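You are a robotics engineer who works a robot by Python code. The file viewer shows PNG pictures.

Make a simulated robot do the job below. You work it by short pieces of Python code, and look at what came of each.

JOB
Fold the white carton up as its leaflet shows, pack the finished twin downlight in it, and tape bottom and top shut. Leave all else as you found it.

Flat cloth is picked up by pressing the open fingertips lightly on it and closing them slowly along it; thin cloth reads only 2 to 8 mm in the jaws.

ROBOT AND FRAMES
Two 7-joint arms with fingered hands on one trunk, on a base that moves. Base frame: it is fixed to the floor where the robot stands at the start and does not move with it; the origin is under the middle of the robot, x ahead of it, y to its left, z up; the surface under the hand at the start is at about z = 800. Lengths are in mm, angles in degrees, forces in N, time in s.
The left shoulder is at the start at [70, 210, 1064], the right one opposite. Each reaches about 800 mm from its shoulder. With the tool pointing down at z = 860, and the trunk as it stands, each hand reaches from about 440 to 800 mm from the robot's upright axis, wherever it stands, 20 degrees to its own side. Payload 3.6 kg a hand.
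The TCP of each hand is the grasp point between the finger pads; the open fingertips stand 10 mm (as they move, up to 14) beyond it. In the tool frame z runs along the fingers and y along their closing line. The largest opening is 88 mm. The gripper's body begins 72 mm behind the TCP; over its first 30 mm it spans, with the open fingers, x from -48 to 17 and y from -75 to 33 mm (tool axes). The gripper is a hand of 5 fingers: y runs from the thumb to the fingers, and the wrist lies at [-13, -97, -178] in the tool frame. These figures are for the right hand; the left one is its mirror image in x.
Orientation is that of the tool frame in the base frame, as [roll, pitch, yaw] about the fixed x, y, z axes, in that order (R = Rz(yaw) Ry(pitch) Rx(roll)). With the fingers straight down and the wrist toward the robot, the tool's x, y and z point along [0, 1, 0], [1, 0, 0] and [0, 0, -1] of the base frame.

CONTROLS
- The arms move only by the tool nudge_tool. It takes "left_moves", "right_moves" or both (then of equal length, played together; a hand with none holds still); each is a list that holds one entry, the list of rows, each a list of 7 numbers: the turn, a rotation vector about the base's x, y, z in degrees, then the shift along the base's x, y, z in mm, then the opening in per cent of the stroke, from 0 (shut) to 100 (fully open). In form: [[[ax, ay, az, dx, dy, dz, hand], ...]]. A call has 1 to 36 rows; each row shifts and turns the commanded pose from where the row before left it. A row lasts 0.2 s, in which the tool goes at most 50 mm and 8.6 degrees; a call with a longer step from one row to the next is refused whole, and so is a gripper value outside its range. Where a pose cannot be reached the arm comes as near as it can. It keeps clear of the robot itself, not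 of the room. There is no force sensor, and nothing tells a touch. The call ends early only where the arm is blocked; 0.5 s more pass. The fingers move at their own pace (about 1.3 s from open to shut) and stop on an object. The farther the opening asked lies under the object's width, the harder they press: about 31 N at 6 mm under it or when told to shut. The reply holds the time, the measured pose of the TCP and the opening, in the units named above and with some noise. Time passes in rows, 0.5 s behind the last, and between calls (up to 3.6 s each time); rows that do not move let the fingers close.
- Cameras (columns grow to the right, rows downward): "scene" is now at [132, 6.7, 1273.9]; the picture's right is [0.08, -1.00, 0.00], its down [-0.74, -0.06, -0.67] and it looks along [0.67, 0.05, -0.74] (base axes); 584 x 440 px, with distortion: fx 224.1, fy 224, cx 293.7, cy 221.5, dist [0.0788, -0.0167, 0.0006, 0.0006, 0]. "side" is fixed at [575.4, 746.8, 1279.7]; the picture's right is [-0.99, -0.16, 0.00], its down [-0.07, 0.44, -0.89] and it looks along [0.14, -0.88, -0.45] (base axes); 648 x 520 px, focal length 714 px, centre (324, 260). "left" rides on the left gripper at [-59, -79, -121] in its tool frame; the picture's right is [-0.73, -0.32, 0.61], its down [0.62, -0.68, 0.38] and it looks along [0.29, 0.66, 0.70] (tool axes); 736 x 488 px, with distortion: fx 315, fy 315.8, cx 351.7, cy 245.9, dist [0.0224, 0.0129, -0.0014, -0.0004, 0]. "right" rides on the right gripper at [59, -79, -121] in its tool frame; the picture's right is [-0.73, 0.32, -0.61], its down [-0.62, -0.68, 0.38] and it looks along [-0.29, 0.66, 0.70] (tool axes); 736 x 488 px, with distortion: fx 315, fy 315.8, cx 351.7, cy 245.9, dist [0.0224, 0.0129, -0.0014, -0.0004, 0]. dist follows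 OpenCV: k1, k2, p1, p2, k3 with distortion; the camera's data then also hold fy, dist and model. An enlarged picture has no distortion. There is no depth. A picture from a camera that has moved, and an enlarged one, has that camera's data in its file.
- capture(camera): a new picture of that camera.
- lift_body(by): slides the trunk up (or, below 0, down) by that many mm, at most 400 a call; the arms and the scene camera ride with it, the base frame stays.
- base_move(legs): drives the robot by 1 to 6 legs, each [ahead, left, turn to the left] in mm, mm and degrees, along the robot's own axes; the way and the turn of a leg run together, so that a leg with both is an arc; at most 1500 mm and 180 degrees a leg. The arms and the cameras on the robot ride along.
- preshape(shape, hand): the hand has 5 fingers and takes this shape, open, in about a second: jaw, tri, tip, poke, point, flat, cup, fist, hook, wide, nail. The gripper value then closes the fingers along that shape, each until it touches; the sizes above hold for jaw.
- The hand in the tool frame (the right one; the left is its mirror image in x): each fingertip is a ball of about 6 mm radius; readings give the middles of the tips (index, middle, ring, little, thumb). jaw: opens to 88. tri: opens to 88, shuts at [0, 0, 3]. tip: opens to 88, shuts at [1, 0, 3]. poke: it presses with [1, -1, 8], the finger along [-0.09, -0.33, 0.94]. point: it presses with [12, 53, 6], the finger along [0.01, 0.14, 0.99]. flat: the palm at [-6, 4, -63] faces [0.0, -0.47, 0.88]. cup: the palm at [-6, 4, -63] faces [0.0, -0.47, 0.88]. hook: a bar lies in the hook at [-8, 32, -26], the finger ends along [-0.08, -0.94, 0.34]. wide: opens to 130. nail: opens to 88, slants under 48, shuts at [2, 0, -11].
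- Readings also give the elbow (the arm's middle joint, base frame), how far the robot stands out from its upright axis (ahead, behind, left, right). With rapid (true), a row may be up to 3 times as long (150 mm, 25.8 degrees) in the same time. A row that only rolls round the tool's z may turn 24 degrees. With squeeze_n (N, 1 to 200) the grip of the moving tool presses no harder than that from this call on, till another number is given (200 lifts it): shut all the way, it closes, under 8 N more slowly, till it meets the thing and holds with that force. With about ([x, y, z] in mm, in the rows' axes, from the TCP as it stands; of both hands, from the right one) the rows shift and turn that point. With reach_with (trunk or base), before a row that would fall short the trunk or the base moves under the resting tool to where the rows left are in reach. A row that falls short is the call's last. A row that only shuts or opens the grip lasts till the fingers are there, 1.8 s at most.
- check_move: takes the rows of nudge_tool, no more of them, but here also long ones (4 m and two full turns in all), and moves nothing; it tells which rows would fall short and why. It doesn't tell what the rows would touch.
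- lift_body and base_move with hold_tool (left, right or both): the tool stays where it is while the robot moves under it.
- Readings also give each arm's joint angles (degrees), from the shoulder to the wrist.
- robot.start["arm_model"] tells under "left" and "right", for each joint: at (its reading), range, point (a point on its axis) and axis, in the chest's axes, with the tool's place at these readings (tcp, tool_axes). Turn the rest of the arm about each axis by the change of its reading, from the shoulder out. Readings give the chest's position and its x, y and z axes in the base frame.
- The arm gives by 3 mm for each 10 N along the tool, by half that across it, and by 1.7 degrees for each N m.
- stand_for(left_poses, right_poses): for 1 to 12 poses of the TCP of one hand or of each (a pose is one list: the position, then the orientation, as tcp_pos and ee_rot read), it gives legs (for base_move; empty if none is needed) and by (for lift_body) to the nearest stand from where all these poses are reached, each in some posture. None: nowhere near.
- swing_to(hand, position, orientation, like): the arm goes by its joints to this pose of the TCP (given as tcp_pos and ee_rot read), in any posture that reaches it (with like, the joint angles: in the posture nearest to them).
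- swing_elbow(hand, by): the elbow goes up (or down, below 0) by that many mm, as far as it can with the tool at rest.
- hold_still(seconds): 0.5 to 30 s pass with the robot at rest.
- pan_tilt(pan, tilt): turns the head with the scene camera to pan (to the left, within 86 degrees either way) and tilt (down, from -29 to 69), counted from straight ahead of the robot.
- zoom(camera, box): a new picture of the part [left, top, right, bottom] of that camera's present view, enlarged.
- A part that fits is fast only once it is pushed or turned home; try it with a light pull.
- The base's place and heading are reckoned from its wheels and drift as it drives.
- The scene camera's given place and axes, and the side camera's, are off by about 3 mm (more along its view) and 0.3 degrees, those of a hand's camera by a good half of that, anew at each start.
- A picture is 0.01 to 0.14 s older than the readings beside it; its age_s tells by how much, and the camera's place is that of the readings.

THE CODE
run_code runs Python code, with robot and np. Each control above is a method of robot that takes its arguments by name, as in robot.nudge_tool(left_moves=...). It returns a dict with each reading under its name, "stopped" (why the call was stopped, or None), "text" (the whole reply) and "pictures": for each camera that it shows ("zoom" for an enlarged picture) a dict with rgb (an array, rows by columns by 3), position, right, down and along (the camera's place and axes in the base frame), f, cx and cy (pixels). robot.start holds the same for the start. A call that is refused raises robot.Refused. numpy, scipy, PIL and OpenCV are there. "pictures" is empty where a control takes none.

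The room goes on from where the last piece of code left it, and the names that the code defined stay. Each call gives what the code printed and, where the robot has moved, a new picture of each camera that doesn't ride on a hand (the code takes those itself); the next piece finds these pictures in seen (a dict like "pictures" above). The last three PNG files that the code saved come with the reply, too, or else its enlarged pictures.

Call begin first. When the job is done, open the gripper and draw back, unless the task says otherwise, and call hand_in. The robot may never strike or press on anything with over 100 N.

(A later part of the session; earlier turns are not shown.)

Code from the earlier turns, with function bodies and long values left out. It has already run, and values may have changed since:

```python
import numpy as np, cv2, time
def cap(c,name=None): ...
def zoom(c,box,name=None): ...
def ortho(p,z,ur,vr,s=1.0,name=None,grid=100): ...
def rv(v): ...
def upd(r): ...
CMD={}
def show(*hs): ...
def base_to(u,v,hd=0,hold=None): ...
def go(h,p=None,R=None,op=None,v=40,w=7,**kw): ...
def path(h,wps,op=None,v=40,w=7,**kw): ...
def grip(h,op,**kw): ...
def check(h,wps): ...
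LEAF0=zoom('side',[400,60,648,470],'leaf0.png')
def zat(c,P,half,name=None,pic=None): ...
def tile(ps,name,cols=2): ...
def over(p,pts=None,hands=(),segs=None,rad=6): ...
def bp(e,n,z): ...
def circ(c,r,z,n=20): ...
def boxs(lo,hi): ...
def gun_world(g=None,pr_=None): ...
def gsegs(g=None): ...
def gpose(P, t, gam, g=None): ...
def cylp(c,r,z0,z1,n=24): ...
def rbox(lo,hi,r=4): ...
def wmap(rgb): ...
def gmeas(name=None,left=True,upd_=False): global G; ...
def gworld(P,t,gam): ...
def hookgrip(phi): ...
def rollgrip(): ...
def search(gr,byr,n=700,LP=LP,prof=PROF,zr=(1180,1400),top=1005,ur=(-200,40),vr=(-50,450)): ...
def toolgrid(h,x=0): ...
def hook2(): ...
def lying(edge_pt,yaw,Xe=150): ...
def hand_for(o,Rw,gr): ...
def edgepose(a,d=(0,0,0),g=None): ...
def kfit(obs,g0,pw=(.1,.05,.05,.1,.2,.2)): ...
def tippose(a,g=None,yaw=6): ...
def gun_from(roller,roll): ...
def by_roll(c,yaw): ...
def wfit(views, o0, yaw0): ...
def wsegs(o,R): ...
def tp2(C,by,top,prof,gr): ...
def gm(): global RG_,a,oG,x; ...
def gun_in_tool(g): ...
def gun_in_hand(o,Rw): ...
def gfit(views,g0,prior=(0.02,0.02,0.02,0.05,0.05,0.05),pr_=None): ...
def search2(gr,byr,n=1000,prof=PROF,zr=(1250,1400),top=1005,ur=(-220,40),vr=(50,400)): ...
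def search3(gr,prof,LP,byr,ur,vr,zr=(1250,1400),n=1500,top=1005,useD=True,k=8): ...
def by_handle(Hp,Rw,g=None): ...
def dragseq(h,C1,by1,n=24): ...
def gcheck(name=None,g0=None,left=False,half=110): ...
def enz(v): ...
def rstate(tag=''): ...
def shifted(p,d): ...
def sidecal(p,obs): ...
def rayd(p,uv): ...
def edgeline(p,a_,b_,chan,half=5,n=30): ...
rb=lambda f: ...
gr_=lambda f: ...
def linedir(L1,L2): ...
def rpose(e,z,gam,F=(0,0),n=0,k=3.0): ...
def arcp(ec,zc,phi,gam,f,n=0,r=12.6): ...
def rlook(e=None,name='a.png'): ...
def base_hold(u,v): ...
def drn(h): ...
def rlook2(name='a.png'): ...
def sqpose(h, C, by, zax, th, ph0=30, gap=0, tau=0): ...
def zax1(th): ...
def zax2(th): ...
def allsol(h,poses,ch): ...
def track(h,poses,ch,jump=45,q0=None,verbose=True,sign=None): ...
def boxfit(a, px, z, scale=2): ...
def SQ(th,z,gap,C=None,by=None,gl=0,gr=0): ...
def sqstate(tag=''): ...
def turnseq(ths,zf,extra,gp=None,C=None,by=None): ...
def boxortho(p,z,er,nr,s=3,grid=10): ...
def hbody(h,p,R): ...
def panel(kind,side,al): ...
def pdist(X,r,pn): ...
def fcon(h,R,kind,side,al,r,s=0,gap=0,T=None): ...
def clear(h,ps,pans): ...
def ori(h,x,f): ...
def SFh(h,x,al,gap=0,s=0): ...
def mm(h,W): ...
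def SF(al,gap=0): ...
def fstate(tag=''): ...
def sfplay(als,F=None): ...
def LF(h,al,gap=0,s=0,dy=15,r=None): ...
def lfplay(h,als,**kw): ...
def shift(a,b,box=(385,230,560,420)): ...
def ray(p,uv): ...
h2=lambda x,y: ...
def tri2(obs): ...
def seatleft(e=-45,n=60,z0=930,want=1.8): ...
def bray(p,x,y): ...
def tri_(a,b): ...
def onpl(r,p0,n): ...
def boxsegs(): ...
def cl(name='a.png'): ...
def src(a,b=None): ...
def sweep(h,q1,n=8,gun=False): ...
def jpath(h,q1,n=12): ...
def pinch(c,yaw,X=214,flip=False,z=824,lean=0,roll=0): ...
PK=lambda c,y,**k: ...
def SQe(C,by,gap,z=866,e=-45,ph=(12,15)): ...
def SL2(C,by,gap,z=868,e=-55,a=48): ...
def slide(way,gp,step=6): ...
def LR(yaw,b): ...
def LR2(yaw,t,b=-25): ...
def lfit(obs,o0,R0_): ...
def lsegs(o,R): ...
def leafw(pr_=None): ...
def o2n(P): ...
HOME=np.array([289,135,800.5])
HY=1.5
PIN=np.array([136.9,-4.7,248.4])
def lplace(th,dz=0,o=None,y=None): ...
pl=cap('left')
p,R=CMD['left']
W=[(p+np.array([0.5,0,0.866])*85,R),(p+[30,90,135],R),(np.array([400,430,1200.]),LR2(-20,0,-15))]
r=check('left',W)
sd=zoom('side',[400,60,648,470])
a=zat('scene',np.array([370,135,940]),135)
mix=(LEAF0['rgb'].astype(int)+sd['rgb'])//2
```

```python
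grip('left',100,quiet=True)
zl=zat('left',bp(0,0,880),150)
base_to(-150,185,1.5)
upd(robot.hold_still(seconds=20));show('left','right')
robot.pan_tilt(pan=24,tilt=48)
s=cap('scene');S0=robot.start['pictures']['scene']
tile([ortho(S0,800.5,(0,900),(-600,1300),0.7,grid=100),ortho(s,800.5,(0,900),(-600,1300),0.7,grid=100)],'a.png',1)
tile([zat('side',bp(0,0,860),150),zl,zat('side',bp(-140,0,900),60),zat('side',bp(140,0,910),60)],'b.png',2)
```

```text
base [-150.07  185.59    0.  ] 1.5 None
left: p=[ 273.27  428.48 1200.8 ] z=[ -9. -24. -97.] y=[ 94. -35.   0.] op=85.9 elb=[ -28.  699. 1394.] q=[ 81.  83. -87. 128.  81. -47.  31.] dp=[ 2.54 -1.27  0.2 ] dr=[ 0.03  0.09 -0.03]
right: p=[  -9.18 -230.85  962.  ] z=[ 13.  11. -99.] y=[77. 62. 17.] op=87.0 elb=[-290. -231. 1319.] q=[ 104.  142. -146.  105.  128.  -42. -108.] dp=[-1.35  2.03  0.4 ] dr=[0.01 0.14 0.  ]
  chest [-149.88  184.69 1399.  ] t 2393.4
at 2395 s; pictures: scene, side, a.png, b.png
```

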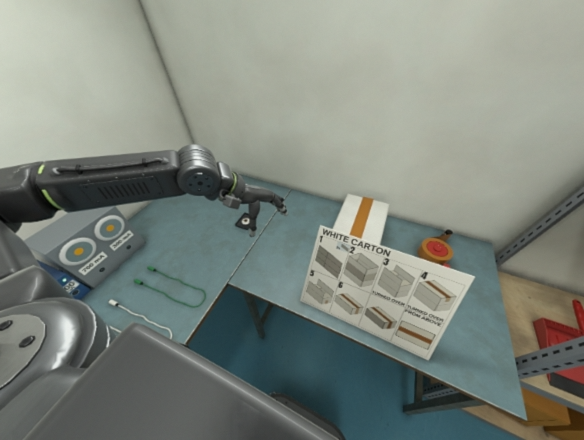

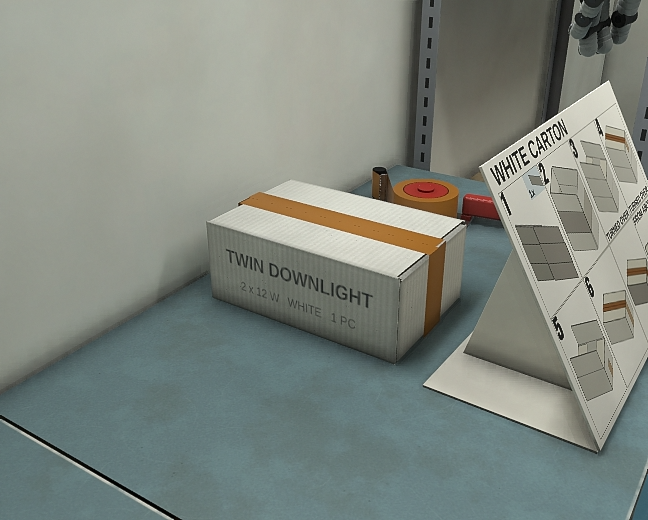

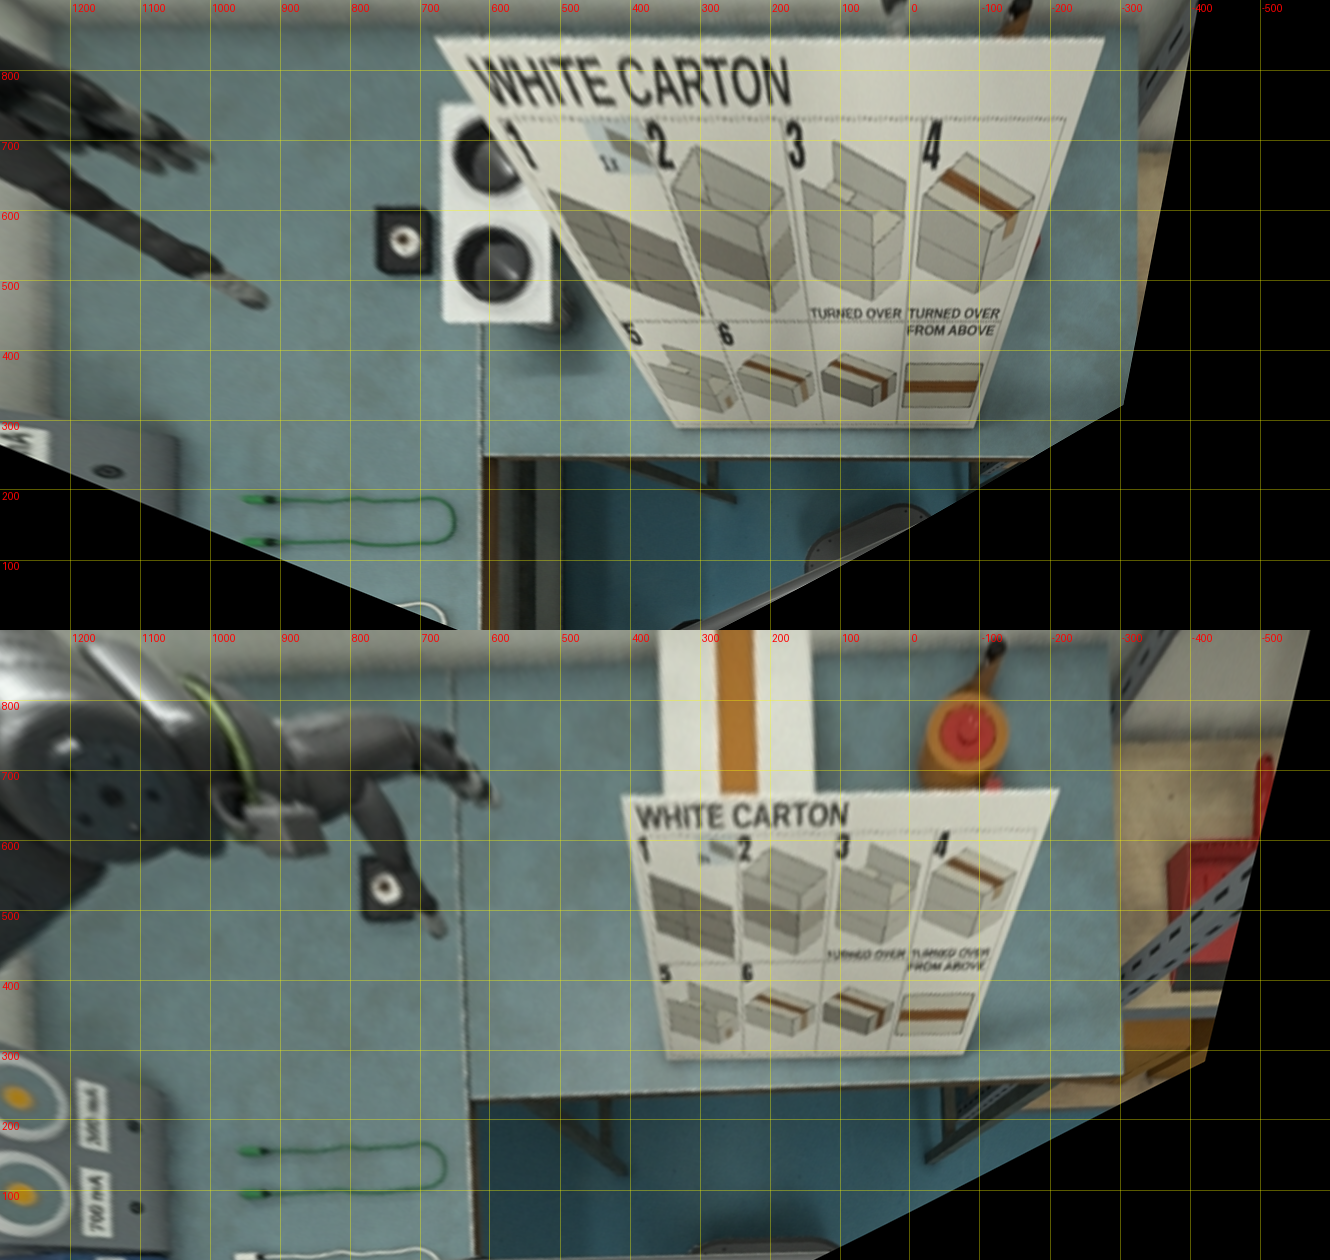

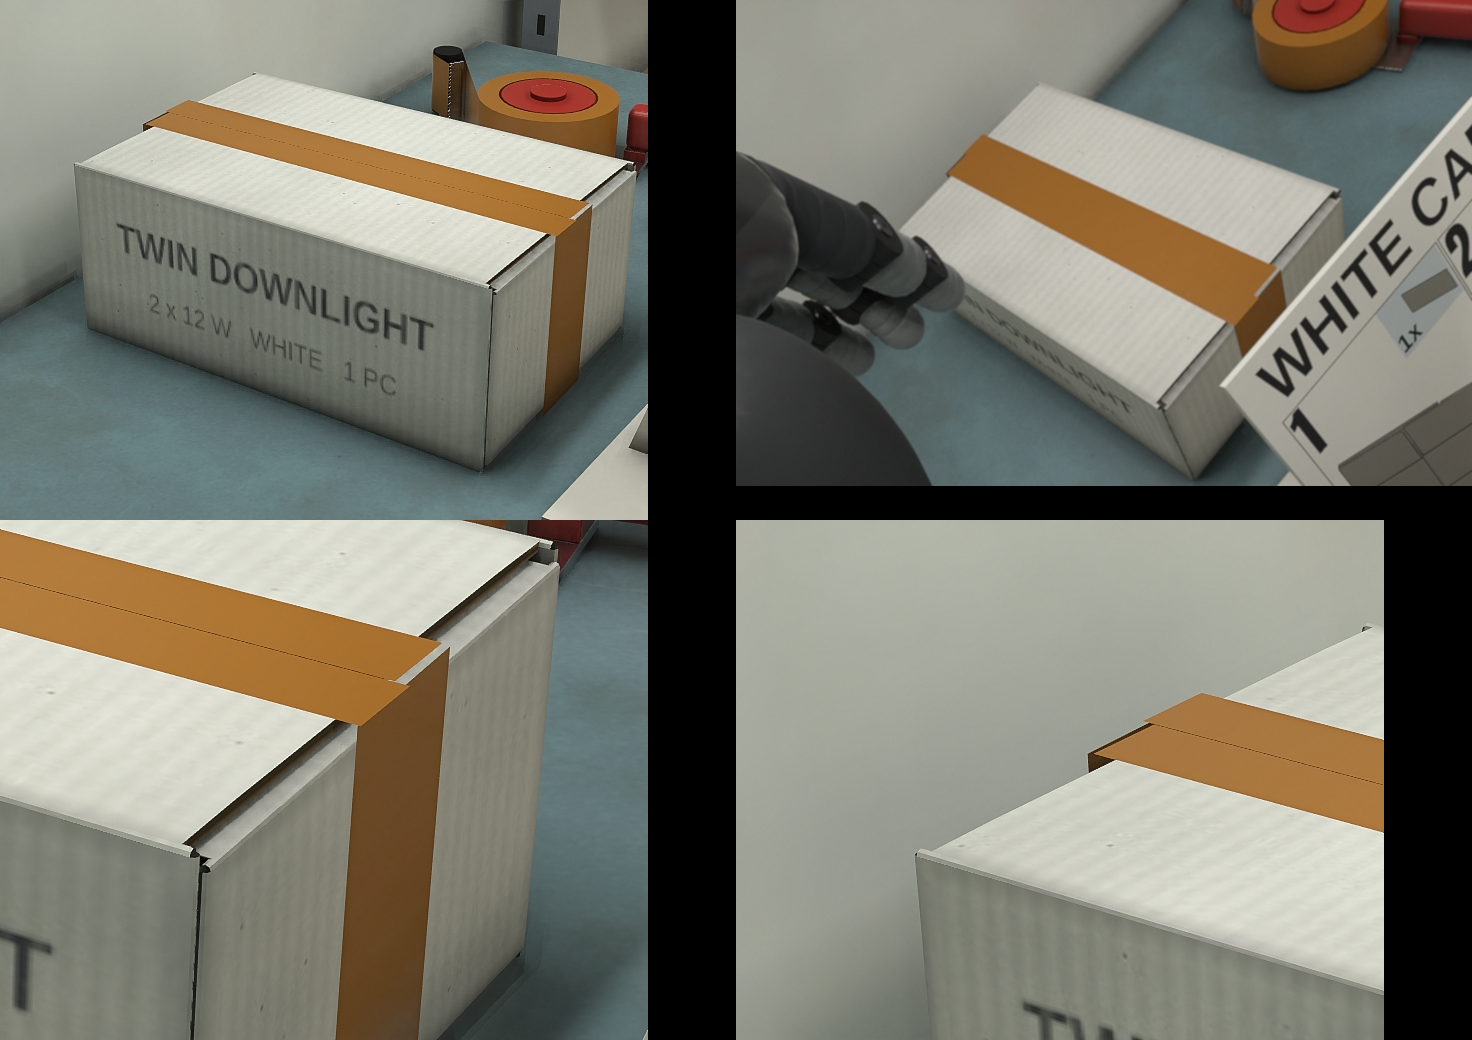

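Request:
hand_in()

```text
Handed in.
```

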